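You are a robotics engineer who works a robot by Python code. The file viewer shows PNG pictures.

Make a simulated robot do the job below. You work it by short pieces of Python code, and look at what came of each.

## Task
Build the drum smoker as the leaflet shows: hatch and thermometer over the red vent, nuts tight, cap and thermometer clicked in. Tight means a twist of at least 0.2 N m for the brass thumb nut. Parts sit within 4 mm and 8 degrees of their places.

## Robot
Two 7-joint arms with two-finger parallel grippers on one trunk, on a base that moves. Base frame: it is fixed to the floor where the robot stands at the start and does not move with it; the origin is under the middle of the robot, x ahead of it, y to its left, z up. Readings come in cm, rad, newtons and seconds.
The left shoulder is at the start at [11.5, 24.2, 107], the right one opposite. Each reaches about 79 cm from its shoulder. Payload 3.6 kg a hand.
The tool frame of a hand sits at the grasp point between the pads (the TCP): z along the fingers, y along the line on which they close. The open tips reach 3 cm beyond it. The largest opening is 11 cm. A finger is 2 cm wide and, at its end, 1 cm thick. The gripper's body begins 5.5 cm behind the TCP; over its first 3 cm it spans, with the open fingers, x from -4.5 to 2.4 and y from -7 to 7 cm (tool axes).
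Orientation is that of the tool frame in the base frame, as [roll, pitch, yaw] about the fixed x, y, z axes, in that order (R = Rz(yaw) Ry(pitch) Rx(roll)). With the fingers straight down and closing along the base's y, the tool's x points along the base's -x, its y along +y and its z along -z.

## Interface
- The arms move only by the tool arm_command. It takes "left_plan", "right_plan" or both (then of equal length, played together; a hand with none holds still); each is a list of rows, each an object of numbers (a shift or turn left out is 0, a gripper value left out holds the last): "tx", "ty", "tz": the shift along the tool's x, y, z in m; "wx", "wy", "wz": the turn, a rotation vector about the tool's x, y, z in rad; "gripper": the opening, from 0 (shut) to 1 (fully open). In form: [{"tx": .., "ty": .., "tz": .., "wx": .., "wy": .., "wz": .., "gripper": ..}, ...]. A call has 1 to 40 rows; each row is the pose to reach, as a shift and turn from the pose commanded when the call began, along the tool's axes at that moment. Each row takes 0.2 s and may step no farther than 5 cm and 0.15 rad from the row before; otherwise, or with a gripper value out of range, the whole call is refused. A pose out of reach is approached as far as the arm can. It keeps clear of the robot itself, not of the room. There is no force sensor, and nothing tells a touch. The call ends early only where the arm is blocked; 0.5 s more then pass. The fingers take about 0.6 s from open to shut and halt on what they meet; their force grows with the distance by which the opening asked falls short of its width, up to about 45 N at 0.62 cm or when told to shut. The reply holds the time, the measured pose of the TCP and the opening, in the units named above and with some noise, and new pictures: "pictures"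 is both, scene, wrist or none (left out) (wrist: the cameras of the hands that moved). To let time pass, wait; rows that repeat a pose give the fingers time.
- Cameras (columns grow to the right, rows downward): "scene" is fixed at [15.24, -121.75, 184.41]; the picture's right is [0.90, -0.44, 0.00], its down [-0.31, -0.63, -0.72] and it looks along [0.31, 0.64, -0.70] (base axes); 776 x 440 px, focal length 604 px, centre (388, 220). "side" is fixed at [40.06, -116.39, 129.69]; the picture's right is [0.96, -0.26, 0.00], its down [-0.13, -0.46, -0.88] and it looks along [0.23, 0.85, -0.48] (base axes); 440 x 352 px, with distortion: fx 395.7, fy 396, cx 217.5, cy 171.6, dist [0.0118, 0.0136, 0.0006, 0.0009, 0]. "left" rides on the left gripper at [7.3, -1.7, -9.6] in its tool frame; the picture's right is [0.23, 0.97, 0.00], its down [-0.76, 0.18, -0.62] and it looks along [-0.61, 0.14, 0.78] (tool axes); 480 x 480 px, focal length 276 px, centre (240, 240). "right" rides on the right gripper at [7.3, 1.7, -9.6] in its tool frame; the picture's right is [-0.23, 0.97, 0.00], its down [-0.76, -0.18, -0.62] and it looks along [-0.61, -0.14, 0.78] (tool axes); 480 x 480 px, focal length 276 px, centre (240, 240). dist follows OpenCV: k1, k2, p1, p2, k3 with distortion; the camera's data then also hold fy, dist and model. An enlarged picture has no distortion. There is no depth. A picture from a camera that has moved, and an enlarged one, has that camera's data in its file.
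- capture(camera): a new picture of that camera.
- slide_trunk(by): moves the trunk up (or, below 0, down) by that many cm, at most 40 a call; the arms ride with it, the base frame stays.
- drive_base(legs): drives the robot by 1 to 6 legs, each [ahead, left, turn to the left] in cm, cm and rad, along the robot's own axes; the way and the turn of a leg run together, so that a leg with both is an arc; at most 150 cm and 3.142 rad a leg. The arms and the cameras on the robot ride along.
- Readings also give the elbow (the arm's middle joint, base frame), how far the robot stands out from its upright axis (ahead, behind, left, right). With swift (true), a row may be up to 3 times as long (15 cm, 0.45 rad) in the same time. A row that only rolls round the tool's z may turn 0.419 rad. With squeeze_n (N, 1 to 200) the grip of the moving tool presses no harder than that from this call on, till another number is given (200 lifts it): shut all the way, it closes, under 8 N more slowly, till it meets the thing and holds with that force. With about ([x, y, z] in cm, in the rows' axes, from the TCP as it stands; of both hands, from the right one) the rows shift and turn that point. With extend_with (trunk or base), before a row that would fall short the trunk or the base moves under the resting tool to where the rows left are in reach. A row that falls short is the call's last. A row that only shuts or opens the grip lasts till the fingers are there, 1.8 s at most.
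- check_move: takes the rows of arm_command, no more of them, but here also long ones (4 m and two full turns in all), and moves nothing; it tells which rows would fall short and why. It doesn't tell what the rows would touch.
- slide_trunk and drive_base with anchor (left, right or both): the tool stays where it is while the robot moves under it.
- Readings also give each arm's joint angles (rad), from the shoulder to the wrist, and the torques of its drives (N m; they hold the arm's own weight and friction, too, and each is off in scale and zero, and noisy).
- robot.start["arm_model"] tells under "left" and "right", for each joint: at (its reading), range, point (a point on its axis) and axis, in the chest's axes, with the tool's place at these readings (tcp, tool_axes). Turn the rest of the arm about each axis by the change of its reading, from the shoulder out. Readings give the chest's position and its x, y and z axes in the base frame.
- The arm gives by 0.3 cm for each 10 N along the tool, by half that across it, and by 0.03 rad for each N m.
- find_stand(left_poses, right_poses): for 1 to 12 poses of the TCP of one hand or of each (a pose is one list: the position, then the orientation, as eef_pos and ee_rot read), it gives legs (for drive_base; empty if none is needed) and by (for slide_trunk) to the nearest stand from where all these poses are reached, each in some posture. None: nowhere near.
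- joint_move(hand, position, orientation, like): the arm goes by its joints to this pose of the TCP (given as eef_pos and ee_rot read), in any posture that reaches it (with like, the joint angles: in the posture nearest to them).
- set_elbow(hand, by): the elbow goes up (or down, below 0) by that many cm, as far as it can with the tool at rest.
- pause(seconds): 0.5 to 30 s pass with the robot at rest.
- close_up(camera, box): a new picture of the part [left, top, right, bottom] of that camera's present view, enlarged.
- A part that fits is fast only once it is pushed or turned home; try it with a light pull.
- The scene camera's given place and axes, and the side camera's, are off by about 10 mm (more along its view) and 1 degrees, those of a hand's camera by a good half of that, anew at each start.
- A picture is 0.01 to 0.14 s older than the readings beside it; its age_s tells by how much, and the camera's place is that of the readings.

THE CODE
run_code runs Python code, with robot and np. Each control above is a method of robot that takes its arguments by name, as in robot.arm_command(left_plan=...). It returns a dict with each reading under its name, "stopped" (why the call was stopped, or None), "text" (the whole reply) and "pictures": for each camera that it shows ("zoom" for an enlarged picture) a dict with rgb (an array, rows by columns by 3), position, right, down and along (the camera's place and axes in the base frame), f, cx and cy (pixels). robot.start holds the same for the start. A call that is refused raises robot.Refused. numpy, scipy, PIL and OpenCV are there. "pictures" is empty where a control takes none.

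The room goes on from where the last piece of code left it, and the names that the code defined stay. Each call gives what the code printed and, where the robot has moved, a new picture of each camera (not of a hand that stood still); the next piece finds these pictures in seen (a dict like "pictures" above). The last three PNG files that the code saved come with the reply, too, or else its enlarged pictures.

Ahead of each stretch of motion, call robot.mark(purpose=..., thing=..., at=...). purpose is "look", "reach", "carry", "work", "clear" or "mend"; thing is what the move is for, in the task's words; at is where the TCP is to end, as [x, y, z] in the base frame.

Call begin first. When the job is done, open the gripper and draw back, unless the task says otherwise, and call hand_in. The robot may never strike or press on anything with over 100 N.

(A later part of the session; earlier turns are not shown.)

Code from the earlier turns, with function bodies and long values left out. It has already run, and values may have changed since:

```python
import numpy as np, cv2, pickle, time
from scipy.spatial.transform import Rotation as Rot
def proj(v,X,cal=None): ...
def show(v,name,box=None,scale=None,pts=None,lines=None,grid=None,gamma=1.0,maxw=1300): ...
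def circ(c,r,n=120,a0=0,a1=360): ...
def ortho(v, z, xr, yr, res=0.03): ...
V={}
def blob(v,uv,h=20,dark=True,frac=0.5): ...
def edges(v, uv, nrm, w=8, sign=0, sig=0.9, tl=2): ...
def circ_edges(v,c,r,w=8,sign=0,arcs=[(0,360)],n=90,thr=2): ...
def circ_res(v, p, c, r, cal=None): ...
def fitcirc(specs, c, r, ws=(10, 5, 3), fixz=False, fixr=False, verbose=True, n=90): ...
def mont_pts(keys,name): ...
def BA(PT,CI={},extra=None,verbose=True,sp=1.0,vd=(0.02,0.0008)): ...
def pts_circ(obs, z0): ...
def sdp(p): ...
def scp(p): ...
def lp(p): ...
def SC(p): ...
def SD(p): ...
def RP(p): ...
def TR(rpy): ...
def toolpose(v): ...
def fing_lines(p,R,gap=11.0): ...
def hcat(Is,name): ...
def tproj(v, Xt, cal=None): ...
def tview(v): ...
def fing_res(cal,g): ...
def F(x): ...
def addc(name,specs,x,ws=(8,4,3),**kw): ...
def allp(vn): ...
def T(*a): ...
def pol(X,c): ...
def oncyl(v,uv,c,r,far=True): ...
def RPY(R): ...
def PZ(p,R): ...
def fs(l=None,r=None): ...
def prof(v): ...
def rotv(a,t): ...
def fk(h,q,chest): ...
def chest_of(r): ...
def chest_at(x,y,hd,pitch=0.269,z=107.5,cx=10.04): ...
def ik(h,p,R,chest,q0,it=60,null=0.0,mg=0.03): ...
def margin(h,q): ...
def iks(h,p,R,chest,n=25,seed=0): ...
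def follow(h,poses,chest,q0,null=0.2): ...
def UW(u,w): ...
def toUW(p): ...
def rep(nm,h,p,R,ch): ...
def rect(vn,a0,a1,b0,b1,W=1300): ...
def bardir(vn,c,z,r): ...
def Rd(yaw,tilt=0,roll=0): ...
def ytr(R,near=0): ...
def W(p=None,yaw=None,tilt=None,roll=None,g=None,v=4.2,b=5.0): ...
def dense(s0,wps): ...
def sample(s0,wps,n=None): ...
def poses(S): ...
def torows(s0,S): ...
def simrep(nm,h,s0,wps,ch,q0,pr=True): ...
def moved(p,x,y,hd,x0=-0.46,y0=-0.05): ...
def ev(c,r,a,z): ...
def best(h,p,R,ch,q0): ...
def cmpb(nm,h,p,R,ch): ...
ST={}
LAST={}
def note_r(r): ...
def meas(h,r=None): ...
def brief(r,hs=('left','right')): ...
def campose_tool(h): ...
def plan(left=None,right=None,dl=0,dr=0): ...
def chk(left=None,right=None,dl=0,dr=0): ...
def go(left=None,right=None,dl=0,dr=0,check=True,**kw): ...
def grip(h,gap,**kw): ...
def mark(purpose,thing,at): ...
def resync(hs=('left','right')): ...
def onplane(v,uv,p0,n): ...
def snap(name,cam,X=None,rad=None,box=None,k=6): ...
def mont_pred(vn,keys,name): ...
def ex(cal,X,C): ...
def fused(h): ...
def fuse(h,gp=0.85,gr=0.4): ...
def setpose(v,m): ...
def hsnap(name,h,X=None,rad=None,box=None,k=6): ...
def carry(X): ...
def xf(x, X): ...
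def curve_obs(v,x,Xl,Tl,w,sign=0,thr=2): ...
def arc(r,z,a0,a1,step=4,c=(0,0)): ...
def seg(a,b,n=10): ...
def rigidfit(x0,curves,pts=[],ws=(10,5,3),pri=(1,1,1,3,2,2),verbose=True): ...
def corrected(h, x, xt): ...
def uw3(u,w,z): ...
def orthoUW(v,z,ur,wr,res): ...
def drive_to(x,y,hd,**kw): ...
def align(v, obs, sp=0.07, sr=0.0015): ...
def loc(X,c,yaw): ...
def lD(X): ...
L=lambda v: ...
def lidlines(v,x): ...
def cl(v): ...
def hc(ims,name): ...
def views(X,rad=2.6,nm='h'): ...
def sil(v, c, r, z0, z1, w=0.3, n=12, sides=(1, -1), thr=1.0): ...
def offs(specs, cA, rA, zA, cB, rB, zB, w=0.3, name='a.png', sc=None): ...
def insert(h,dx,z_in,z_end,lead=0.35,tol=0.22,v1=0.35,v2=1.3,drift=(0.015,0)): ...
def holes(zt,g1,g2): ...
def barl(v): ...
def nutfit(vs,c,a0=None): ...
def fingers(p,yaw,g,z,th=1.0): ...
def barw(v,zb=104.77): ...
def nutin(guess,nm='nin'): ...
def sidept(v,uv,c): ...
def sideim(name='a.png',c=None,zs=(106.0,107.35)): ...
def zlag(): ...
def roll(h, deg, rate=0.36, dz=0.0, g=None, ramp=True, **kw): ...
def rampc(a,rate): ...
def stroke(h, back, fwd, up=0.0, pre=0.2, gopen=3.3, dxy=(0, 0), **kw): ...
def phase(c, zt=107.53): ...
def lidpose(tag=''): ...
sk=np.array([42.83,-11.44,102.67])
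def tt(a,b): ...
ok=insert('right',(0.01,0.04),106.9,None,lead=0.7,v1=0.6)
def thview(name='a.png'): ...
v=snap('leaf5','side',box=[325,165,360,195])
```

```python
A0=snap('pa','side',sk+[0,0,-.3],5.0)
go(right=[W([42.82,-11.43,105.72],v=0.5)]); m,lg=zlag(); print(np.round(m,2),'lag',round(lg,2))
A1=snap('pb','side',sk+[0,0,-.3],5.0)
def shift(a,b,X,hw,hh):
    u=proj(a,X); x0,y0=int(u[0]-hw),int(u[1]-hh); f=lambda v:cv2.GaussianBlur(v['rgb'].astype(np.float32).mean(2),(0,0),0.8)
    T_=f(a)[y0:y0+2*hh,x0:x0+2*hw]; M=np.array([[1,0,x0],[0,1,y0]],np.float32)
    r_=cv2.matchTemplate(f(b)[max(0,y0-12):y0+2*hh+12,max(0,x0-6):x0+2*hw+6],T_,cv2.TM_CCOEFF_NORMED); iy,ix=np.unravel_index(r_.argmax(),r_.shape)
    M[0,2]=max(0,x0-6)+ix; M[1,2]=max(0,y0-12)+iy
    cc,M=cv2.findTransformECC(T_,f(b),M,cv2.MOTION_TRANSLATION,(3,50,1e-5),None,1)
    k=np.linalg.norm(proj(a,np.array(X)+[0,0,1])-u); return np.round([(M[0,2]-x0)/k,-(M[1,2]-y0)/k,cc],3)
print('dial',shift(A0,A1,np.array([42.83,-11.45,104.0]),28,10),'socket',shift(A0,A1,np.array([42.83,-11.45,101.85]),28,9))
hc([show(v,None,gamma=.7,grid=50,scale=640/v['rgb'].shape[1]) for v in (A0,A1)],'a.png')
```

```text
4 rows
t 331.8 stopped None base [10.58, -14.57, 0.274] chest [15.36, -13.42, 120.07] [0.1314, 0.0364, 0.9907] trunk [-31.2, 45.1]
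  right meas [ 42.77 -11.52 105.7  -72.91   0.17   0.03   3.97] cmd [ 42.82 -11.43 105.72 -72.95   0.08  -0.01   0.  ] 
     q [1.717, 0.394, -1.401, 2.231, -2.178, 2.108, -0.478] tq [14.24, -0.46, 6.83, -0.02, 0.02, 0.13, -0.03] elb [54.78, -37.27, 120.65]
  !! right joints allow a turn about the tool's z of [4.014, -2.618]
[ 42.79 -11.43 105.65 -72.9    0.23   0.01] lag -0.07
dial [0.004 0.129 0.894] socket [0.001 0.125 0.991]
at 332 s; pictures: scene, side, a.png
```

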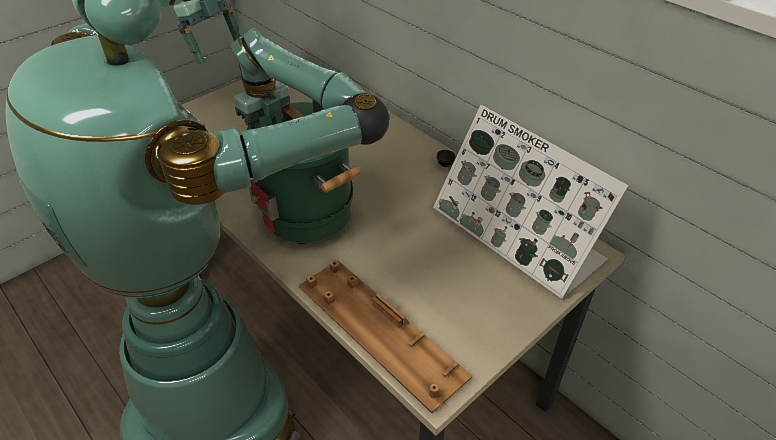

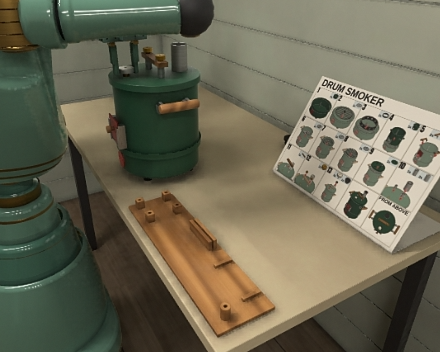

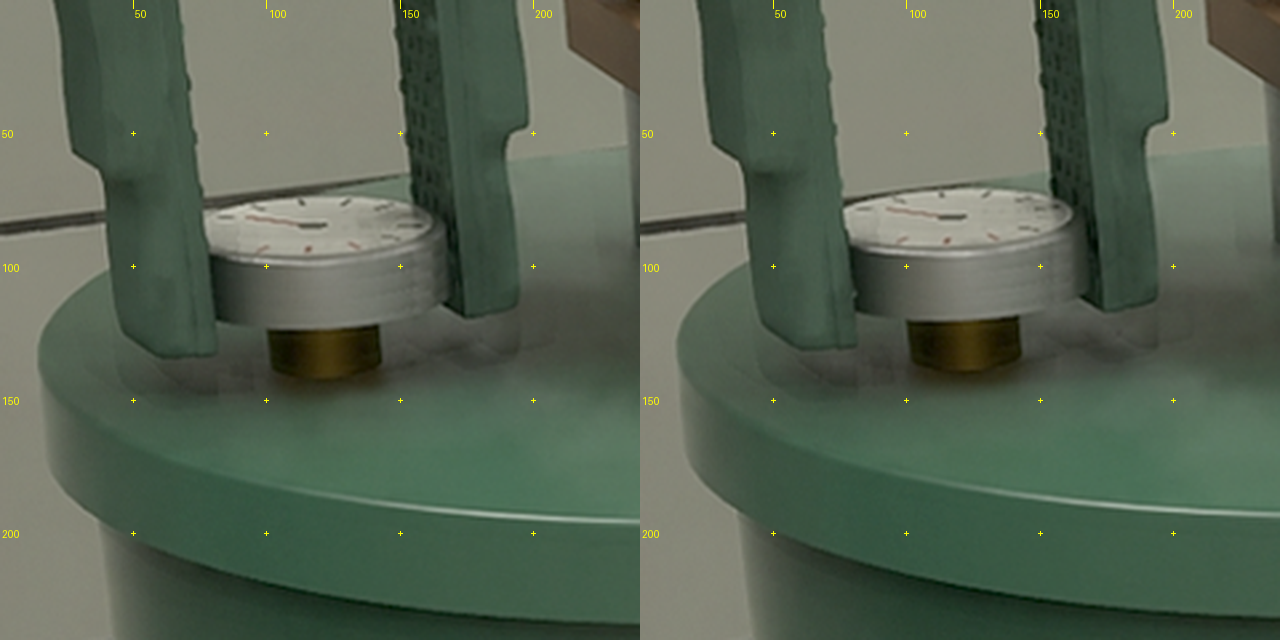

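```python
print(LAST['stands out'])
snap('sc28','scene',[94.35,-6.46,76],4.5)
c,O=fitcirc([(V['r23cap'],[(-100,100)],0),(V['sc28'],[(-20,160)],0)],[94.35,-6.46,77.1],2.7,ws=(10,5,3)); cap=c.copy()
def capl(v): return [proj(v,circ([c[0],c[1],z],r)) for z,r in ((c[2],c[3]),(c[2]-.7,c[3]),(75.3,2.2),(74.0,1.6))]
hc([show(V[k],None,gamma=.55,grid=20,scale=640/V[k]['rgb'].shape[1],lines=capl(V[k])) for k in ('r23cap','sc28')],'a.png')
print(toUW(cap[:2]), toUW(np.array(LAST['robot x, y, heading'][:2])))
chn=chest_of(LAST); b=LAST['robot x, y, heading']; print(Rot.from_euler('z',-b[2]).apply(chn[0]-[b[0],b[1],0]))
qR=np.array(LAST['right_joint angles'])
def segd(a,b,X): 
    t=np.clip(((X-a)@(b-a))/((b-a)@(b-a)),0,1); return np.linalg.norm(X-(a+t[:,None]*(b-a)),axis=1).min()
xl=[50.42,-9.7,101.8,13,0,0]
SM=np.vstack([xf(xl,circ([0,0,0],12.2)),xf(xl,circ([7.2,0,7],2.2)),xf(xl,circ([0,-5,5.8],1.3)),xf(xl,seg([-6,-17.4,-2.9],[6,-17.4,-2.9],20)[0])])
lb=np.array([81.5,-21.7,74.5]); lt=np.array([95.7,-18.1,100.5]); wd=np.r_[UW(0,-1),0]
LF=np.vstack([lb+(lt-lb)*t+wd*s for t in np.linspace(0,1,25) for s in np.linspace(0,35,25)])
for w in (-36,-42,-48):
  for hd in (45,60,75):
    for tl in (25,35):
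        xy=UW(7,w); chx=chest_at(xy[0],xy[1],15.55+hd,0.136,119.8,5.0)
        sh=fk('right',qR,chx)[2][1]; yw=np.degrees(np.arctan2(cap[1]-sh[1],cap[0]-sh[0]))-8
        R=Rd(yw,tl); p=np.array([cap[0],cap[1],76.75])-R[:,2]*1.8
        q,e,P=ik('right',p,R,chx,[1.2,1.5,-1.8,1.2,-1.6,1.0,-2.0],it=80,null=0.2)
        print(w,hd,tl,'yaw %.0f err %.2f'%(yw,e),np.round(q,2),'reach %.1f'%np.linalg.norm(p-R[:,2]*19-sh),'elb',np.round(np.r_[toUW(P[3]),P[3][2]]),'sm %.0f lf %.0f'%(min(segd(P[1],P[3],SM),segd(P[3],P[5],SM)),min(segd(P[3],P[5],LF),segd(P[5],p,LF))))
```

```text
[43.2, 30.4, 55.9, 39.8]
circle [94.378 -6.457 77.04   2.669] [(50, 0.24), (45, 0.81)]
[ 89.192 -31.522] [  6.287 -16.873]
[  4.913  -0.186 120.07 ]
-36 45 25 yaw 23 err 0.00 [ 1.3   0.74 -1.76  0.62 -1.9   0.81 -2.63] reach 58.9 elb [ 58. -46. 109.] sm 13 lf 11
-36 45 35 yaw 23 err 0.00 [ 1.31  0.83 -1.86  0.87 -2.28  0.67 -2.1 ] reach 56.9 elb [ 59. -48. 110.] sm 15 lf 10
-36 60 25 yaw 18 err 0.00 [ 1.19  1.21 -1.74  0.99 -2.02  0.75 -2.26] reach 55.5 elb [ 62. -46. 112.] sm 16 lf 11
-36 60 35 yaw 18 err 0.00 [ 1.17  1.25 -1.79  1.15 -2.46  0.7  -1.78] reach 53.6 elb [ 61. -47. 113.] sm 17 lf 11
-36 75 25 yaw 12 err 0.00 [ 0.93  1.53 -1.76  1.11 -1.83  0.55 -2.02] reach 54.1 elb [ 63. -41. 116.] sm 14 lf 12
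-36 75 35 yaw 12 err 0.00 [ 0.9   1.54 -1.78  1.24 -2.45  0.56 -1.39] reach 52.2 elb [ 63. -41. 116.] sm 14 lf 12
-42 45 25 yaw 28 err 0.39 [ 1.3   0.47 -1.83  0.21 -1.59  0.82 -2.97] reach 60.6 elb [ 56. -44. 107.] sm 10 lf 10
-42 45 35 yaw 28 err 0.00 [ 1.31  0.67 -1.84  0.68 -2.13  0.64 -2.3 ] reach 58.5 elb [ 58. -49. 109.] sm 14 lf 9
-42 60 25 yaw 24 err 0.00 [ 1.24  1.08 -1.75  0.88 -1.98  0.77 -2.38] reach 56.8 elb [ 62. -48. 111.] sm 17 lf 10
-42 60 35 yaw 24 err 0.00 [ 1.23  1.13 -1.82  1.05 -2.4   0.69 -1.89] reach 54.8 elb [ 62. -50. 112.] sm 17 lf 10
-42 75 25 yaw 18 err 0.00 [ 1.    1.44 -1.73  1.06 -1.88  0.63 -2.12] reach 54.8 elb [ 63. -45. 115.] sm 17 lf 11
-42 75 35 yaw 18 err 0.00 [ 0.98  1.46 -1.76  1.2  -2.43  0.61 -1.55] reach 52.9 elb [ 63. -45. 115.] sm 17 lf 11
-48 45 25 yaw 33 err 9.32 [ 1.36  0.51 -2.06  0.46 -1.46  0.75 -2.7 ] reach 62.8 elb [ 57. -51. 109.] sm 14 lf 7
-48 45 35 yaw 33 err 1.40 [ 1.3   0.41 -2.03  0.29 -1.56  0.57 -2.7 ] reach 60.7 elb [ 55. -48. 107.] sm 11 lf 8
-48 60 25 yaw 29 err 0.00 [ 1.25  0.91 -1.74  0.68 -1.88  0.79 -2.57] reach 58.5 elb [ 61. -49. 110.] sm 16 lf 10
-48 60 35 yaw 29 err 0.00 [ 1.26  0.99 -1.83  0.91 -2.28  0.66 -2.04] reach 56.5 elb [ 61. -51. 111.] sm 17 lf 9
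-48 75 25 yaw 23 err 0.00 [ 1.07  1.33 -1.71  0.95 -1.88  0.68 -2.26] reach 56.0 elb [ 63. -47. 113.] sm 18 lf 11
-48 75 35 yaw 23 err 0.00 [ 1.06  1.36 -1.77  1.11 -2.38  0.62 -1.71] reach 54.0 elb [ 63. -48. 114.] sm 18 lf 10
at 332 s; pictures: a.png
```

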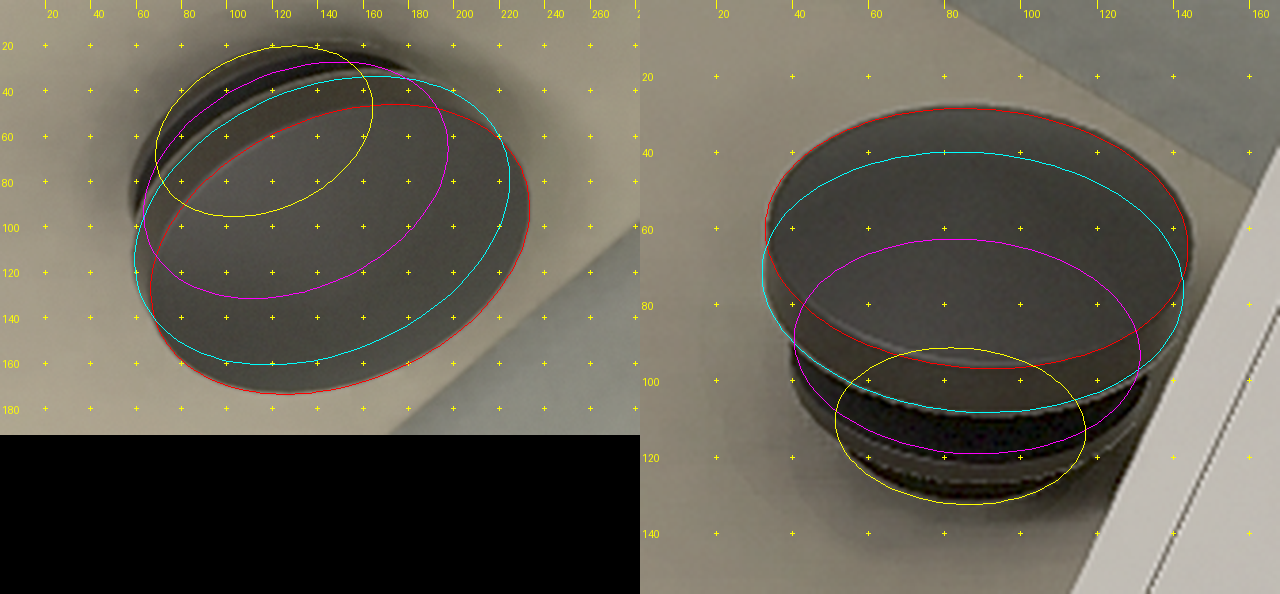

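```python
s=ST['right'].copy(); s1=s.copy(); s1[2]=105.42; s2=s1.copy(); s2[6]=5.8
hp=np.r_[UW(58,-40),114.5]
wr=[W([s[0],s[1],115.0],v=3,b=3),W(hp,-15,12,0,g=7.4)]
S=sample(s2,wr); print(np.round(S[:,[0,1,2,3,4]],1).tolist())
ch=chest_of(LAST); qR=np.array(LAST['right_joint angles']); sE,qE,P=simrep('clear','right',s2,wr,ch,qR)
q=qE.copy()
for t in np.linspace(0,1,7):
    xy=UW(6.3+.7*t,-16.9-18.1*t); chx=chest_at(xy[0],xy[1],15.7+59.85*t,0.136,119.9,5.0)
    q,e,P=ik('right',hp,Rd(-15,12),chx,q,it=30,null=0.2); print(round(t,2),round(e,2),np.round(q,2),np.round(np.r_[toUW(P[3]),P[3][2]]),round(np.linalg.norm(P[5]-P[1]),1))
R=Rd(18,27); pg=np.array([94.37,-6.46,76.72])-R[:,2]*1.7
w2=[W(pg-R[:,2]*7+[0,0,2],18,27,0,b=5),W(pg,v=2)]
S=sample(sE,w2); Q,E,P=follow('right',poses(S),chx,q); print('err',E.max(),np.round(Q[-1],2),np.round(np.array([margin('right',x) for x in Q]).min(0),2))
print([(round(min(segd(p[1],p[3],SM),segd(p[3],p[5],SM))),round(min(segd(p[3],p[5],LF),segd(p[5],s_[:3],LF)))) for p,s_ in zip(P,S)])
```

```text
[[42.8, -11.4, 106.0, -72.9, 0.1], [42.8, -11.4, 107.5, -72.9, 0.1], [42.8, -11.4, 110.0, -72.9, 0.1], [42.9, -11.5, 112.9, -72.8, 0.1], [44.6, -12.3, 114.9, -68.6, 1.0], [47.2, -13.6, 114.9, -62.3, 2.3], [50.2, -15.0, 114.8, -54.9, 3.8], [53.2, -16.5, 114.8, -47.6, 5.3], [56.2, -18.0, 114.7, -40.2, 6.8], [59.2, -19.4, 114.7, -33.0, 8.3], [61.8, -20.7, 114.6, -26.7, 9.6], [63.8, -21.6, 114.6, -21.7, 10.6], [65.3, -22.4, 114.5, -18.2, 11.4], [66.2, -22.8, 114.5, -16.1, 11.8], [66.6, -23.0, 114.5, -15.0, 12.0]]
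clear right n 15 err 0.00 minmg [0.73 0.8  0.7  0.28 0.73 0.79 0.73] qend [ 2.23  0.72 -1.87  1.72 -1.99  1.89 -2.27] elb [ 50. -48. 132.]
0.0 0.0 [ 2.23  0.73 -1.87  1.72 -2.    1.9  -2.28] [ 35. -60. 132.] 43.6
0.17 0.0 [ 2.3   0.93 -1.89  1.9  -2.06  2.   -2.18] [ 39. -62. 131.] 39.7
0.33 0.0 [ 2.37  1.13 -1.91  2.05 -2.15  2.14 -2.13] [ 43. -64. 129.] 36.3
0.5 0.0 [ 2.45  1.32 -1.91  2.17 -2.29  2.35 -2.15] [ 47. -65. 126.] 33.2
0.67 0.0 [ 2.49  1.52 -1.85  2.28 -2.56  2.7  -2.33] [ 50. -64. 122.] 30.6
0.83 5.69 [ 2.24  1.77 -1.61  2.38 -2.83  2.83 -2.46] [ 52. -64. 118.] 27.8
1.0 0.0 [ 1.49  2.03 -0.84  2.41 -2.29  2.51 -2.14] [ 51. -65. 124.] 27.0
err 4.692907273360076e-07 [ 0.95  1.24 -1.4   1.04 -2.2   0.8  -2.24] [1.55 0.49 1.16 0.11 0.47 0.47 0.76]
[(21, 32), (21, 31), (21, 28), (21, 25), (20, 22), (18, 18), (17, 15), (17, 12), (17, 11), (18, 10), (18, 11), (18, 11), (18, 11), (18, 11), (16, 11), (16, 11), (15, 11)]
at 332 s; pictures: none, as the robot has not moved
```

```python
b=np.array(LAST['robot x, y, heading']); b0=toUW(b[:2]); h0=np.degrees(b[2])
def R2(a): a=np.radians(a); return np.array([[np.cos(a),-np.sin(a)],[np.sin(a),np.cos(a)]])
bN=UW(7,-35); hN=75.55; chx=chest_at(bN[0],bN[1],hN,0.136,119.9,5.0)
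for rel,z,tl in [((33,-42),116,10),((34,-46),115,12)]:
    pp=np.r_[b[:2]+R2(h0)@rel,z]; wr=[W([s[0],s[1],115.0],v=3,b=3),W(pp,-45,tl,0,g=7.4)]
    sE,qE,P=simrep('clear','right',s2,wr,ch,qR)
    sP=sE.copy(); sP[:2]=bN+R2(hN)@rel; sP[3]+=hN-h0; print('pre',np.round(toUW(pp)),'post',np.round(toUW(sP)),'elbow post',np.round(toUW(bN+R2(hN-h0)@(P[-1,3][:2]-b[:2]))))
    w2=[W(np.r_[UW(72,-31),108],18,22,0,b=8),W(pg-R[:,2]*7+[0,0,1.5],18,27,0,b=4),W(pg,v=2)]
    S=sample(sP,w2); Q,E,P=follow('right',poses(S),chx,qE); print('err',E.max(),np.round(Q[-1],2),np.round(np.array([margin('right',x) for x in Q]).min(0),2))
    print([(round(min(segd(p[1],p[3],SM),segd(p[3],p[5],SM),segd(p[5],s_[:3],SM))),round(min(segd(p[3],p[5],LF),segd(p[5],s_[:3],LF)))) for p,s_ in zip(P,S)])
print(robot.find_stand(right_poses=[[*map(float,pg),*map(float,Rot.from_matrix(R).as_euler('xyz'))]])['text'])
```

```text
clear right n 16 err 0.00 minmg [0.46 0.8  0.72 0.19 0.36 0.2  0.49] qend [ 2.47  1.51 -1.8   2.2  -2.5   2.67 -2.51] elb [ 36. -65. 123.]
pre [ 39. -59.] post [ 60. -27.] elbow post [ 60. -53.]
err 2.746543007179094e-06 [ 1.2   1.24 -1.79  1.04 -2.07  0.7  -2.16] [0.52 0.83 0.71 0.31 0.24 0.17 0.39]
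[(9, 35), (10, 33), (11, 31), (13, 27), (15, 24), (16, 20), (17, 17), (18, 14), (18, 13), (18, 12), (18, 11), (18, 11), (18, 11), (18, 11), (18, 11), (17, 11), (16, 11)]
clear right n 17 err 0.00 minmg [0.48 0.8  0.69 0.19 0.24 0.21 0.34] qend [ 2.34  1.57 -1.71  2.14 -2.63  2.66 -2.66] elb [ 35. -66. 121.]
pre [ 40. -63.] post [ 64. -29.] elbow post [ 60. -55.]
err 2.805800075738838e-06 [ 1.19  1.24 -1.78  1.04 -2.08  0.7  -2.16] [0.69 0.83 0.74 0.38 0.21 0.21 0.31]
[(12, 31), (12, 29), (14, 27), (15, 24), (16, 20), (17, 17), (18, 15), (18, 13), (18, 12), (18, 11), (18, 11), (18, 11), (18, 11), (18, 11), (17, 11), (16, 11)]
legs: [[0.0, 7.5, 0.0], [0.0, 0.0, 0.524]]
by: -20.0
at 332 s; pictures: scene, side
```

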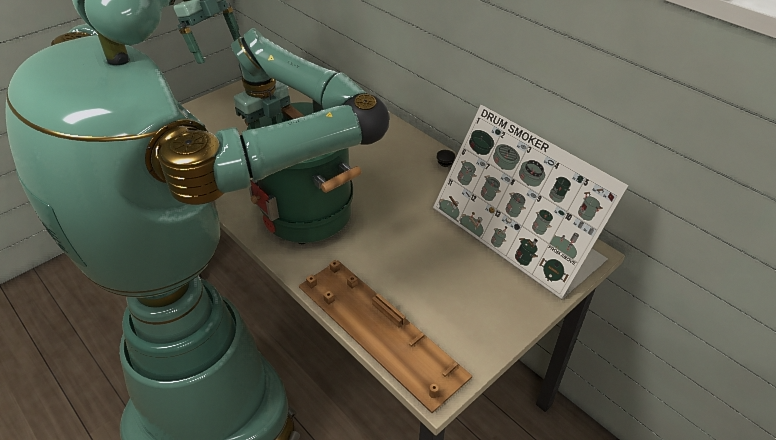

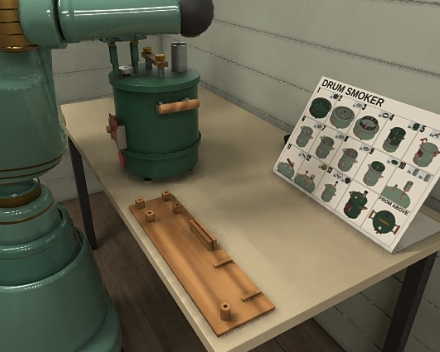

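```python
qG=Q[-1]; ctop=np.array([57.47,-8.15,108.77])
for tl in (22,27,33):
    R=Rd(18,tl); pg=np.array([94.37,-6.46,76.72])-R[:,2]*1.7; sG=np.r_[pg,18,tl,0,0]
    q,e,P=ik('right',pg,R,chx,qG,it=60,null=0.2); print('tilt',tl,'grasp',round(e,2),np.round(q,2),round(np.linalg.norm(P[5]-P[1]),1))
    for yw in (18,45,70):
        pt=ctop+[0,0,1.8+1.5]-Rd(yw,tl)[:,2]*1.7
        w3=[W(pg+[-2,-.6,8],v=3,b=4),W(np.r_[UW(72,-29),115],(18+yw)/2,b=8),W(pt+[2,0,2],yw,b=2),W(pt,v=2),W(pt-[0,0,2])]
        simrep('  yaw%d'%yw,'right',sG,w3,chx,q)
for rel,z,tl in [((36,-42),114,20),((38,-44),113,22)]:
    pp=np.r_[b[:2]+R2(h0)@rel,z]; wr=[W([s[0],s[1],114.0],v=3,b=3),W(pp,-45,tl,0,g=7.4)]
    sE,qE,P=simrep('clear','right',s2,wr,ch,qR); print('post',toUW(bN+R2(hN)@rel)); chk(right=sample(s2,wr))
```

```text
tilt 22 grasp 0.0 [ 1.18  1.21 -1.73  0.94 -1.89  0.77 -2.41] 56.2
  yaw18 right n 20 err 0.71 minmg [0.51 0.9  0.62 0.03 0.05 0.11 0.31] qend [ 2.46  1.27 -1.94  2.48 -2.34  2.33 -1.86] elb [ 72. -29. 127.]
  yaw45 right n 20 err 2.70 minmg [0.4  0.87 0.56 0.03 0.34 0.33 0.21] qend [ 2.56  1.41 -2.    2.48 -2.26  2.15 -2.33] elb [ 72. -33. 125.]
  yaw70 right n 20 err 2.48 minmg [0.95 0.81 0.84 0.03 0.54 0.74 0.04] qend [ 2.01  1.56 -1.4   2.48 -2.18  2.05 -2.82] elb [ 72. -36. 121.]
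tilt 27 grasp 0.0 [ 1.17  1.24 -1.74  1.04 -2.09  0.71 -2.17] 55.0
  yaw18 right n 20 err 2.17 minmg [0.15 0.88 0.19 0.03 0.04 0.17 0.35] qend [ 2.82  1.12 -2.38  2.48 -2.18  2.06 -1.67] elb [ 70. -29. 133.]
  yaw45 right n 20 err 4.75 minmg [0.15 0.83 0.29 0.03 0.29 0.35 0.31] qend [ 2.82  1.35 -2.28  2.48 -2.24  2.05 -2.26] elb [ 72. -33. 127.]
  yaw70 right n 20 err 4.46 minmg [0.7  0.75 0.83 0.03 0.49 0.83 0.14] qend [ 2.27  1.59 -1.65  2.48 -2.19  1.99 -2.82] elb [ 72. -37. 121.]
tilt 33 grasp 0.0 [ 1.15  1.26 -1.77  1.12 -2.36  0.68 -1.87] 53.9
  yaw18 right n 20 err 3.85 minmg [0.03 0.85 0.03 0.03 0.05 0.29 0.49] qend [ 2.94  0.94 -2.54  2.48 -2.1   1.9  -1.54] elb [ 67. -29. 137.]
  yaw45 right n 20 err 7.20 minmg [0.03 0.78 0.14 0.03 0.3  0.44 0.39] qend [ 2.94  1.28 -2.43  2.48 -2.25  1.96 -2.19] elb [ 71. -33. 129.]
  yaw70 right n 20 err 6.81 minmg [1.57 0.03 0.8  0.03 0.35 1.22 0.26] qend [ 0.42  2.54 -0.31  2.48 -1.35  0.62 -2.57] elb [ 58. -40. 145.]
clear right n 16 err 0.00 minmg [0.46 0.8  0.6  0.19 0.31 0.39 0.68] qend [ 2.46  1.44 -1.92  2.25 -2.55  2.48 -2.32] elb [ 37. -64. 124.]
post [ 61.373 -24.823]
16 rows: every row is in reach
clear right n 16 err 0.00 minmg [0.49 0.8  0.56 0.22 0.27 0.47 0.67] qend [ 2.42  1.44 -1.94  2.19 -2.59  2.39 -2.33] elb [ 37. -64. 123.]
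post [ 64.105 -24.091]
16 rows: every row is in reach
at 332 s; pictures: scene, side
```

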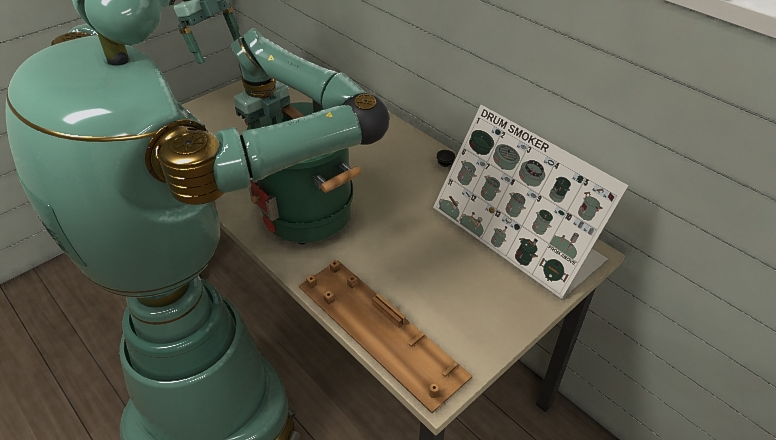

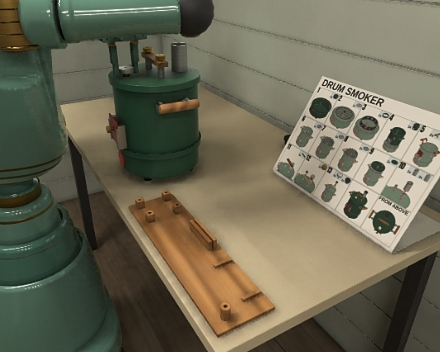

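```python
res=[]
for w in (-36,-41,-46):
  for hd in (58,68):
    xy=UW(7,w); chy=chest_at(xy[0],xy[1],15.55+hd,0.136,119.9,5.0)
    for tl in (18,25):
        R=Rd(18,tl); pg=np.array([94.37,-6.46,76.72])-R[:,2]*1.7; sG=np.r_[pg,18,tl,0,0]
        q,e,P=ik('right',pg,R,chy,qG,it=60,null=0.2); rch=np.linalg.norm(P[5]-P[1]); lf=min(segd(P[3],P[5],LF),segd(P[5],pg,LF))
        if e>0.1 or rch>58: print(w,hd,tl,'too far',round(rch,1)); continue
        o=[]
        for yw in (-70,-35,0,18):
            pt=ctop+[0,0,1.8+1.5]-Rd(yw,tl)[:,2]*1.7
            w3=[W(pg+[-2,-.6,8],v=3,b=4),W(np.r_[UW(72,-29),114],(18+yw)/2,b=8),W(pt+[2,0,1.5],yw,b=2),W(pt,v=2),W(pt-[0,0,2])]
            S=sample(sG,w3); Q,E,P2=follow('right',poses(S),chy,q); mg=np.array([margin('right',x) for x in Q])
            o.append('%d: e%.1f j4 %.2f j5 %.2f j6 %.2f'%(yw,E.max(),*mg.min(0)[3:6]))
        print(w,hd,tl,'reach %.1f lf %.0f'%(rch,lf),o)
```

```text
-36 58 18 reach 57.7 lf 11 ['-70: e0.0 j4 0.43 j5 0.14 j6 0.20', '-35: e0.0 j4 0.30 j5 0.13 j6 0.22', '0: e0.0 j4 0.16 j5 0.18 j6 0.28', '18: e0.0 j4 0.10 j5 0.24 j6 0.34']
-36 58 25 reach 56.0 lf 11 ['-70: e0.0 j4 0.48 j5 0.07 j6 0.21', '-35: e0.0 j4 0.31 j5 0.05 j6 0.24', '0: e0.0 j4 0.12 j5 0.06 j6 0.25', '18: e0.0 j4 0.04 j5 0.12 j6 0.29']
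-36 68 18 reach 56.3 lf 11 ['-70: e0.0 j4 0.28 j5 0.42 j6 0.49', '-35: e0.0 j4 0.16 j5 0.54 j6 0.56', '0: e0.1 j4 0.03 j5 0.65 j6 0.72', '18: e1.9 j4 0.03 j5 0.69 j6 0.83']
-36 68 25 reach 54.6 lf 11 ['-70: e0.0 j4 0.33 j5 0.35 j6 0.51', '-35: e0.0 j4 0.16 j5 0.47 j6 0.59', '0: e1.6 j4 0.03 j5 0.55 j6 0.76', '18: e4.6 j4 0.03 j5 0.59 j6 0.92']
-41 58 18 too far 58.9
-41 58 25 reach 57.2 lf 11 ['-70: e0.0 j4 0.66 j5 0.24 j6 0.31', '-35: e0.0 j4 0.48 j5 0.21 j6 0.37', '0: e0.0 j4 0.28 j5 0.23 j6 0.46', '18: e0.0 j4 0.19 j5 0.25 j6 0.52']
-41 68 18 reach 57.1 lf 11 ['-70: e0.0 j4 0.43 j5 0.05 j6 0.28', '-35: e0.0 j4 0.30 j5 0.14 j6 0.31', '0: e0.0 j4 0.16 j5 0.03 j6 0.16', '18: e3.3 j4 0.10 j5 0.03 j6 0.03']
-41 68 25 reach 55.4 lf 11 ['-70: e3.9 j4 0.49 j5 0.03 j6 0.04', '-35: e0.0 j4 0.32 j5 0.04 j6 0.37', '0: e0.0 j4 0.13 j5 0.14 j6 0.38', '18: e0.0 j4 0.04 j5 0.11 j6 0.26']
-46 58 18 too far 60.2
-46 58 25 too far 58.8
-46 68 18 too far 58.4
-46 68 25 reach 56.7 lf 11 ['-70: e0.0 j4 0.66 j5 0.04 j6 0.22', '-35: e0.0 j4 0.49 j5 0.04 j6 0.25', '0: e0.0 j4 0.29 j5 0.04 j6 0.29', '18: e0.0 j4 0.19 j5 0.05 j6 0.29']
at 332 s; pictures: none, as the robot has not moved
```

```python
pp=np.r_[b[:2]+R2(h0)@np.array([36,-42]),114]
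mark('clear','thermometer',pp)
go(right=np.array([s1,s1])); grip('right',5.8)
wr=[W([s[0],s[1],114.5],v=3,b=3),W(pp,-45,20,0,g=7.4)]
go(right=wr); fuse('right')
x=lidpose(); v=snap('sd28','side',[50.4,-9.65,103],12); show(v,'a.png',lines=lidlines(v,x)[:1],gamma=.75,maxw=900)
hsnap('l18','left',[57.47,-8.15,108.7],3.2); snap('sc29','scene',[57.47,-8.15,108.7],3.5); snap('sd29','side',[57.47,-8.15,108.7],3.5)
cC,O=fitcirc([(V['l18'],[(70,190)],0),(V['sc29'],[(-10,170)],0),(V['sd29'],[(0,170)],0)],[57.47,-8.15,108.77],2.2,ws=(6,4,3),fixr=True)
hc([show(V[k],None,gamma=.7,scale=430/V[k]['rgb'].shape[1],lines=[proj(V[k],circ(cC[:3],2.2))]) for k in ('l18','sc29','sd29')],'b.png')
```

```text
2 rows
t 332.2 stopped None base [10.58, -14.57, 0.274] chest [15.32, -13.42, 120.09] [0.131, 0.0364, 0.9907] trunk [-31.2, 45.1]
  right meas [ 42.87 -11.42 105.43 -72.91   0.06   0.15   3.97] cmd [ 42.82 -11.43 105.42 -72.95   0.08  -0.01   0.  ] 
     q [1.714, 0.398, -1.403, 2.234, -2.182, 2.105, -0.476] tq [13.33, -0.1, 5.62, -0.06, -0.04, 0.09, -0.08] elb [54.98, -37.44, 120.35]
  !! right joints allow a turn about the tool's z of [4.014, -2.618]
t 332.9 stopped None base [10.58, -14.57, 0.274] chest [15.32, -13.42, 120.09] [0.131, 0.0363, 0.9907] trunk [-31.2, 45.1]
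  right meas [ 42.83 -11.41 105.42 -72.91   0.06   0.03   5.78] cmd [ 42.82 -11.43 105.42 -72.95   0.08  -0.01   5.8 ] 
     q [1.714, 0.398, -1.403, 2.234, -2.182, 2.105, -0.475] tq [12.12, 0.42, 5.52, 0.67, -0.07, -0.01, -0.06] elb [55.29, -37.23, 120.26]
  !! right joints allow a turn about the tool's z of [4.014, -2.618]
16 rows
t 336.9 stopped None base [10.58, -14.57, 0.274] chest [15.32, -13.44, 119.9] [0.1324, 0.0366, 0.9905] trunk [-31.2, 45.1]
  right meas [ 56.52 -45.54 114.01 -45.07  19.77  -0.09   7.44] cmd [ 56.6  -45.26 114.   -45.    20.     0.     7.4 ] 
     q [2.494, 1.44, -1.937, 2.25, -2.552, 2.487, -2.328] tq [6.48, -7.36, 4.81, -1.26, -0.48, -0.24, -0.02] elb [37.14, -64.19, 123.72]
  !! right joints allow a turn about the tool's z of [5.585, -0.698]
right fused [ 56.58 -45.5  113.92 -45.07  19.81  -0.1 ] diff [-0.02 -0.24 -0.08 -0.07 -0.19 -0.1 ]
fit [ 50.499  -9.871 101.817  12.091  -0.001   0.001] [(28, 0.7), (10, 0.1), (17, 1.1)] []
circle [ 57.503  -8.549 108.78    2.2  ] [(30, 0.38), (33, 0.9), (23, 0.76)]
at 337 s; pictures: scene, right, side, a.png, b.png
```

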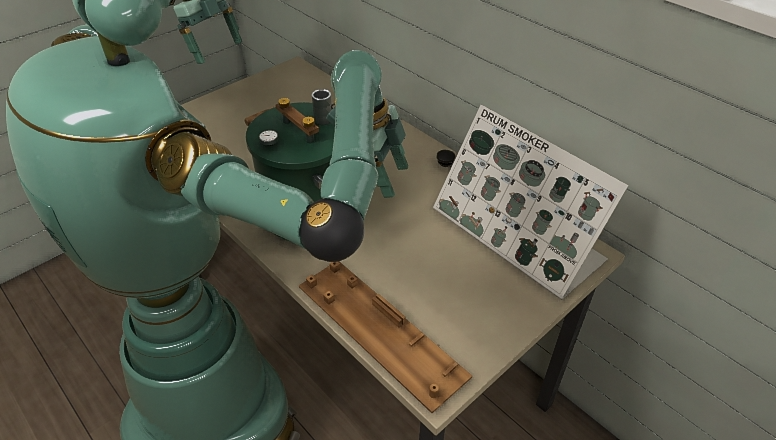

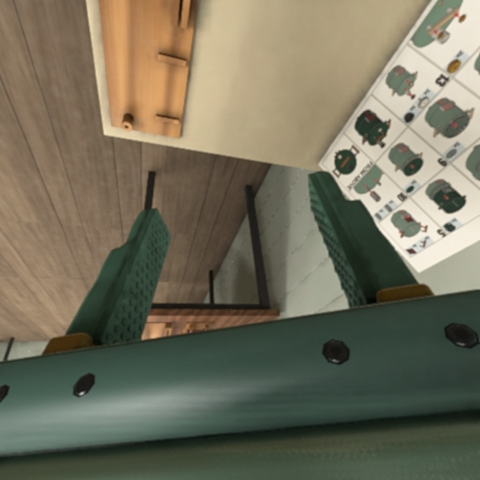

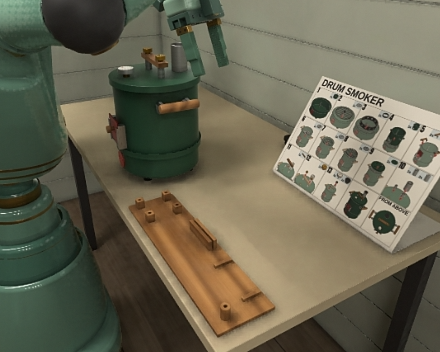

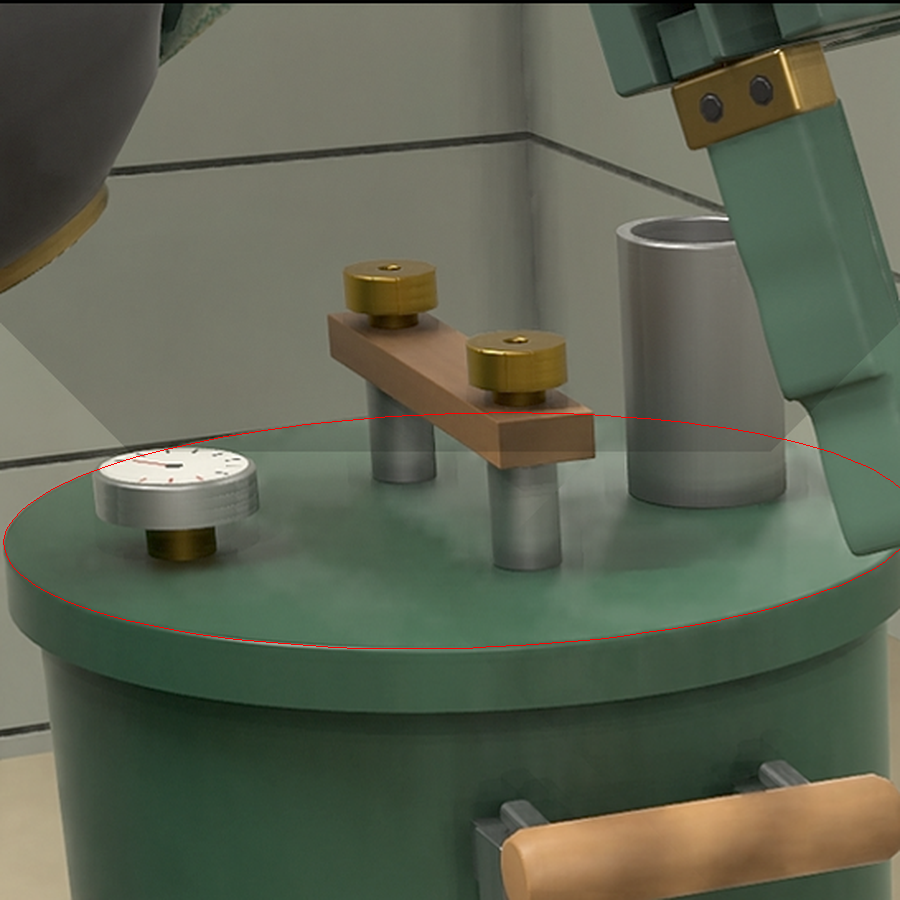

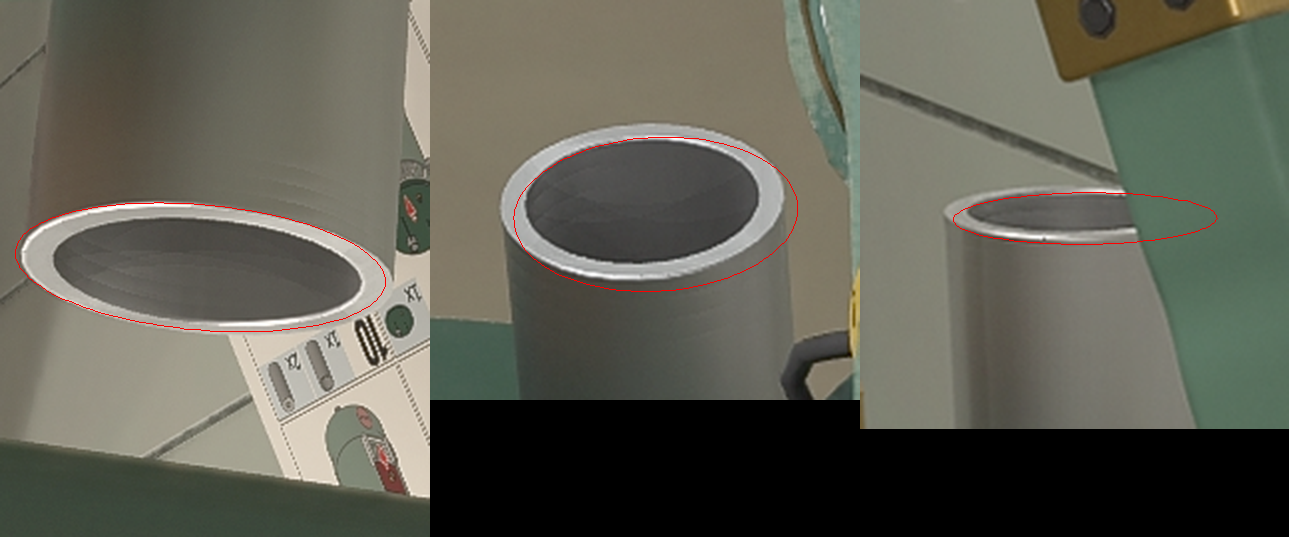

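```python
cC,O=fitcirc([(V['l18'],None,1),(V['sc29'],None,1),(V['sd29'],[(90,270)],1)],[57.43,-8.2,108.8],1.8,ws=(5,3,2))
hc([show(V[k],None,gamma=.7,scale=430/V[k]['rgb'].shape[1],lines=[proj(V[k],circ(cC[:3],2.2)),proj(V[k],circ(cC[:3],cC[3]))]) for k in ('l18','sc29','sd29')],'b.png')
bN=UW(7,-41); hN=75.55
post=np.r_[bN+R2(hN)@np.array([36,-42]),114]; print(bN,post)
mark('reach','cap',post)
r=drive_to(bN[0],bN[1],hN)
```

```text
circle [ 57.394  -8.295 108.897   1.804] [(90, 0.27), (90, 0.22), (42, 1.11)]
[ 17.735 -37.623] [ 67.39  -13.242 114.   ]
left cam [  7.59   2.36 116.05  -1.62  19.83  -0.18] read [  7.53   2.36 115.96  -1.75  19.88  -0.15  10.98]
right cam [ 67.28 -12.72 114.03  15.3   19.89  -0.13] read [ 67.18 -12.65 114.09  15.16  19.65  -0.09   7.44]
t 340.3 stopped None base [17.98, -37.22, 1.326] chest [19.16, -32.59, 119.88] [0.0341, 0.133, 0.9905] trunk [-31.2, 45.1]
  left meas [  7.53   2.36 115.96  -1.75  19.88  -0.15  10.98] cmd [  7.56   2.36 116.01  -1.69  19.86  -0.16  11.  ] 
     q [1.475, 0.948, -0.726, 2.244, 2.74, -2.285, 0.82] tq [10.09, 1.46, 5.52, -1.56, 0.17, 0.15, -0.01] elb [-22.56, 0.23, 117.13]
  right meas [ 67.18 -12.65 114.09  15.16  19.65  -0.09   7.44] cmd [ 67.23 -12.69 114.06  15.23  19.77  -0.11   7.4 ] 
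     q [2.498, 1.442, -1.937, 2.251, -2.553, 2.491, -2.33] tq [7.17, -6.91, 4.92, -0.94, -0.37, -0.29, -0.09] elb [74.11, -39.09, 123.76]
at 340 s; pictures: scene, right, left, side, b.png
```

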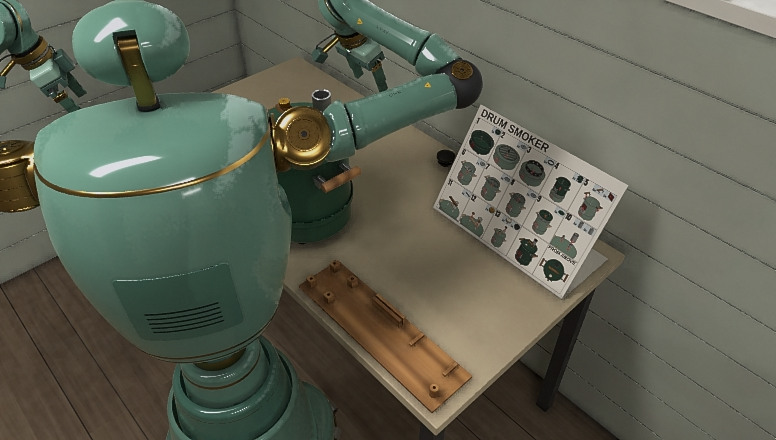

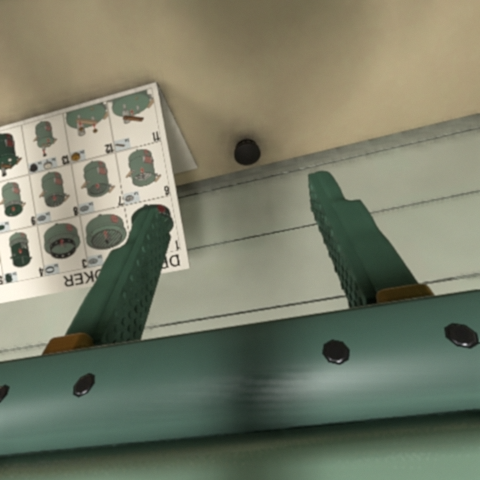

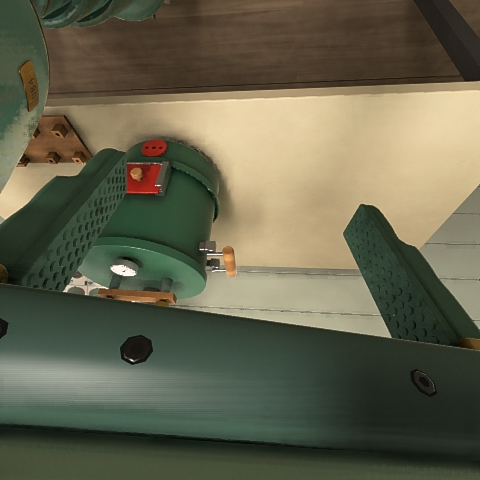

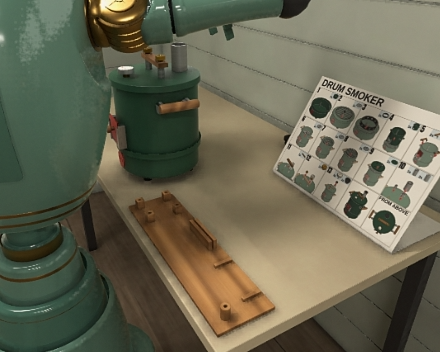

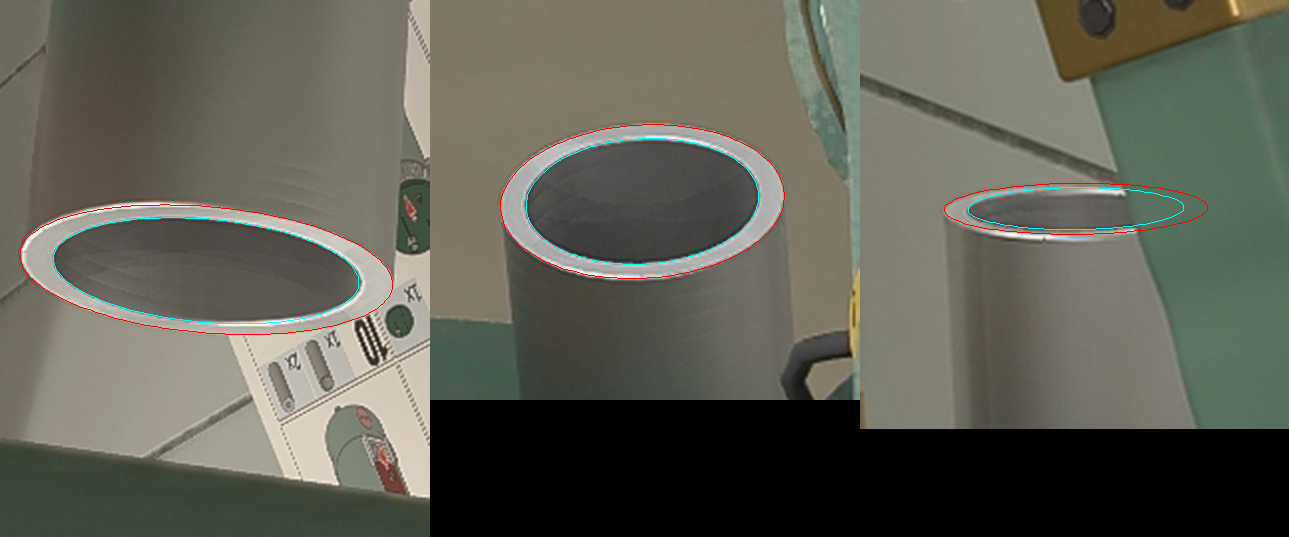

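```python
v=hsnap('r36','right',[94.37,-6.46,76],4.5)
cap,O=fitcirc([(v,[(-80,110)],0),(V['r23cap'],[(-100,100)],0),(V['sc28'],[(-20,160)],0)],cap[:3],2.68,ws=(8,5,3)); c=cap
show(v,'a.png',gamma=.55,lines=capl(v),maxw=600)
ch=chest_of(LAST); qR=np.array(LAST['right_joint angles'])
tl=25; R=Rd(18,tl); pg=np.array([cap[0],cap[1],76.72])-R[:,2]*1.7; print(pg)
w2=[W(np.r_[UW(75,-31.5),104],18,tl,0,b=8),W(pg-R[:,2]*6+[0,0,1.0],18,tl,0,b=4),W(pg,v=2)]
S=sample(ST['right'],w2); Q,E,P=follow('right',poses(S),ch,qR); print('err',E.max(),np.round(Q[-1],2),np.round(np.array([margin('right',x) for x in Q]).min(0),2))
print([(round(min(segd(p[1],p[3],SM),segd(p[3],p[5],SM),segd(p[5],s_[:3],SM))),round(min(segd(p[3],p[5],LF),segd(p[5],s_[:3],LF)))) for p,s_ in zip(P,S)])
ctop=np.array([57.39,-8.25,108.87]); ywp=0; pt=ctop+[0,0,1.82+1.6]-Rd(ywp,tl)[:,2]*1.7
w3=[W(pg+[-2,-.6,8],v=3,b=4),W(np.r_[UW(72,-29),114.5],9,b=8),W(pt+[2.5,0,1.5],ywp,b=2),W(pt,v=1.8)]
S3=sample(S[-1],w3+[W(pt-[0,0,2.5])]); chk(right=S); chk(right=np.vstack([S,S3]))
```

```text
circle [94.368 -6.46  77.031  2.674] [(48, 0.22), (50, 0.07), (45, 0.96)]
[93.685 -6.682 78.261]
err 5.374340596198732e-07 [ 1.25  1.1  -1.8   0.91 -2.01  0.79 -2.25] [0.51 0.99 0.65 0.27 0.24 0.38 0.63]
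[(10, 31), (11, 30), (12, 28), (13, 25), (15, 21), (17, 18), (18, 15), (18, 13), (18, 12), (19, 11), (19, 11), (19, 11), (19, 11), (18, 11), (17, 11), (16, 11)]
16 rows: every row is in reach
36 rows: every row is in reach
at 340 s; pictures: scene, side, a.png
```

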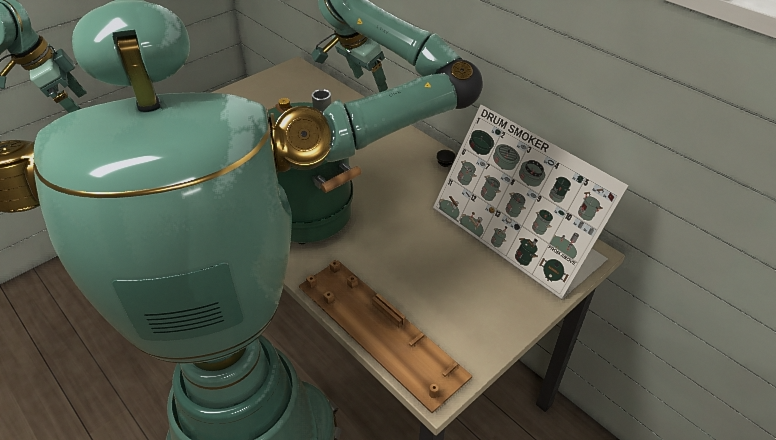

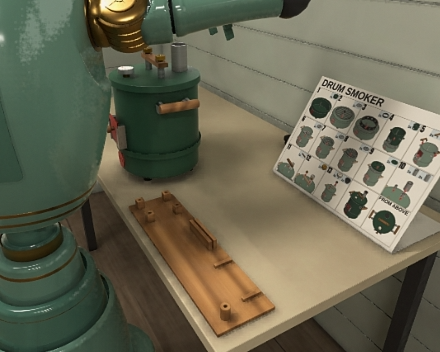

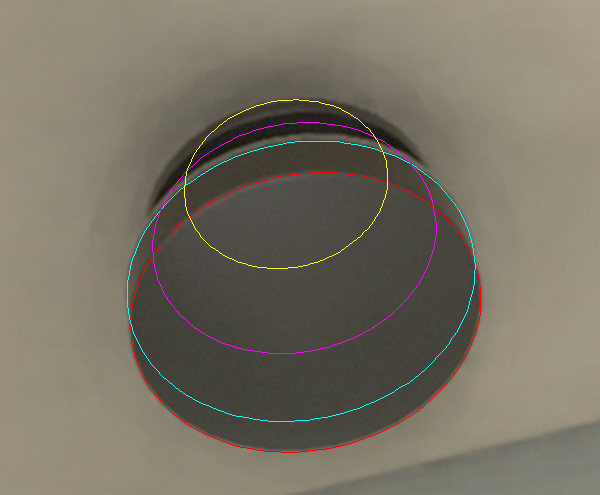

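```python
mark('reach','cap',pg)
go(right=w2); m=fuse('right')
v=hsnap('r37','right',[94.37,-6.46,76],3.6)
c,O=fitcirc([(v,[(-80,110)],0)],cap[:3],2.68,ws=(20,8,4),fixz=True); print('tool',Rd(*v['tool'][3:6]).T@(c[:3]-[0,0,.35]-v['tool'][:3]))
show(v,'a.png',gamma=.55,lines=capl(v),maxw=900,grid=50)
v=snap('sc30','scene',[92,-6.46,79],8); show(v,'b.png',gamma=.7,maxw=700)
```

```text
16 rows
t 343.8 stopped None base [17.97, -37.21, 1.326] chest [19.13, -32.55, 119.88] [0.0339, 0.1332, 0.9905] trunk [-31.2, 45.1]
  right meas [93.68 -6.68 78.33 17.8  24.92 -0.03  7.44] cmd [93.68 -6.68 78.26 18.   25.    0.    7.4 ] 
     q [1.412, 1.072, -2.101, 0.915, -1.843, 0.698, -2.192] tq [11.59, 4.39, 3.18, -1.85, -0.38, -0.3, -0.03] elb [72.36, -27.68, 113.07]
  !! right joints allow a turn about the tool's z of [5.236, -0.698]
right fused [93.69 -6.67 78.31 17.79 24.96 -0.03] diff [ 0.01  0.01  0.05 -0.21 -0.04 -0.03]
circle [94.623 -6.438 77.031  2.716] [(47, 0.77)]
tool [-0.181 -0.063  1.882]
at 344 s; pictures: scene, right, side, a.png, b.png
```

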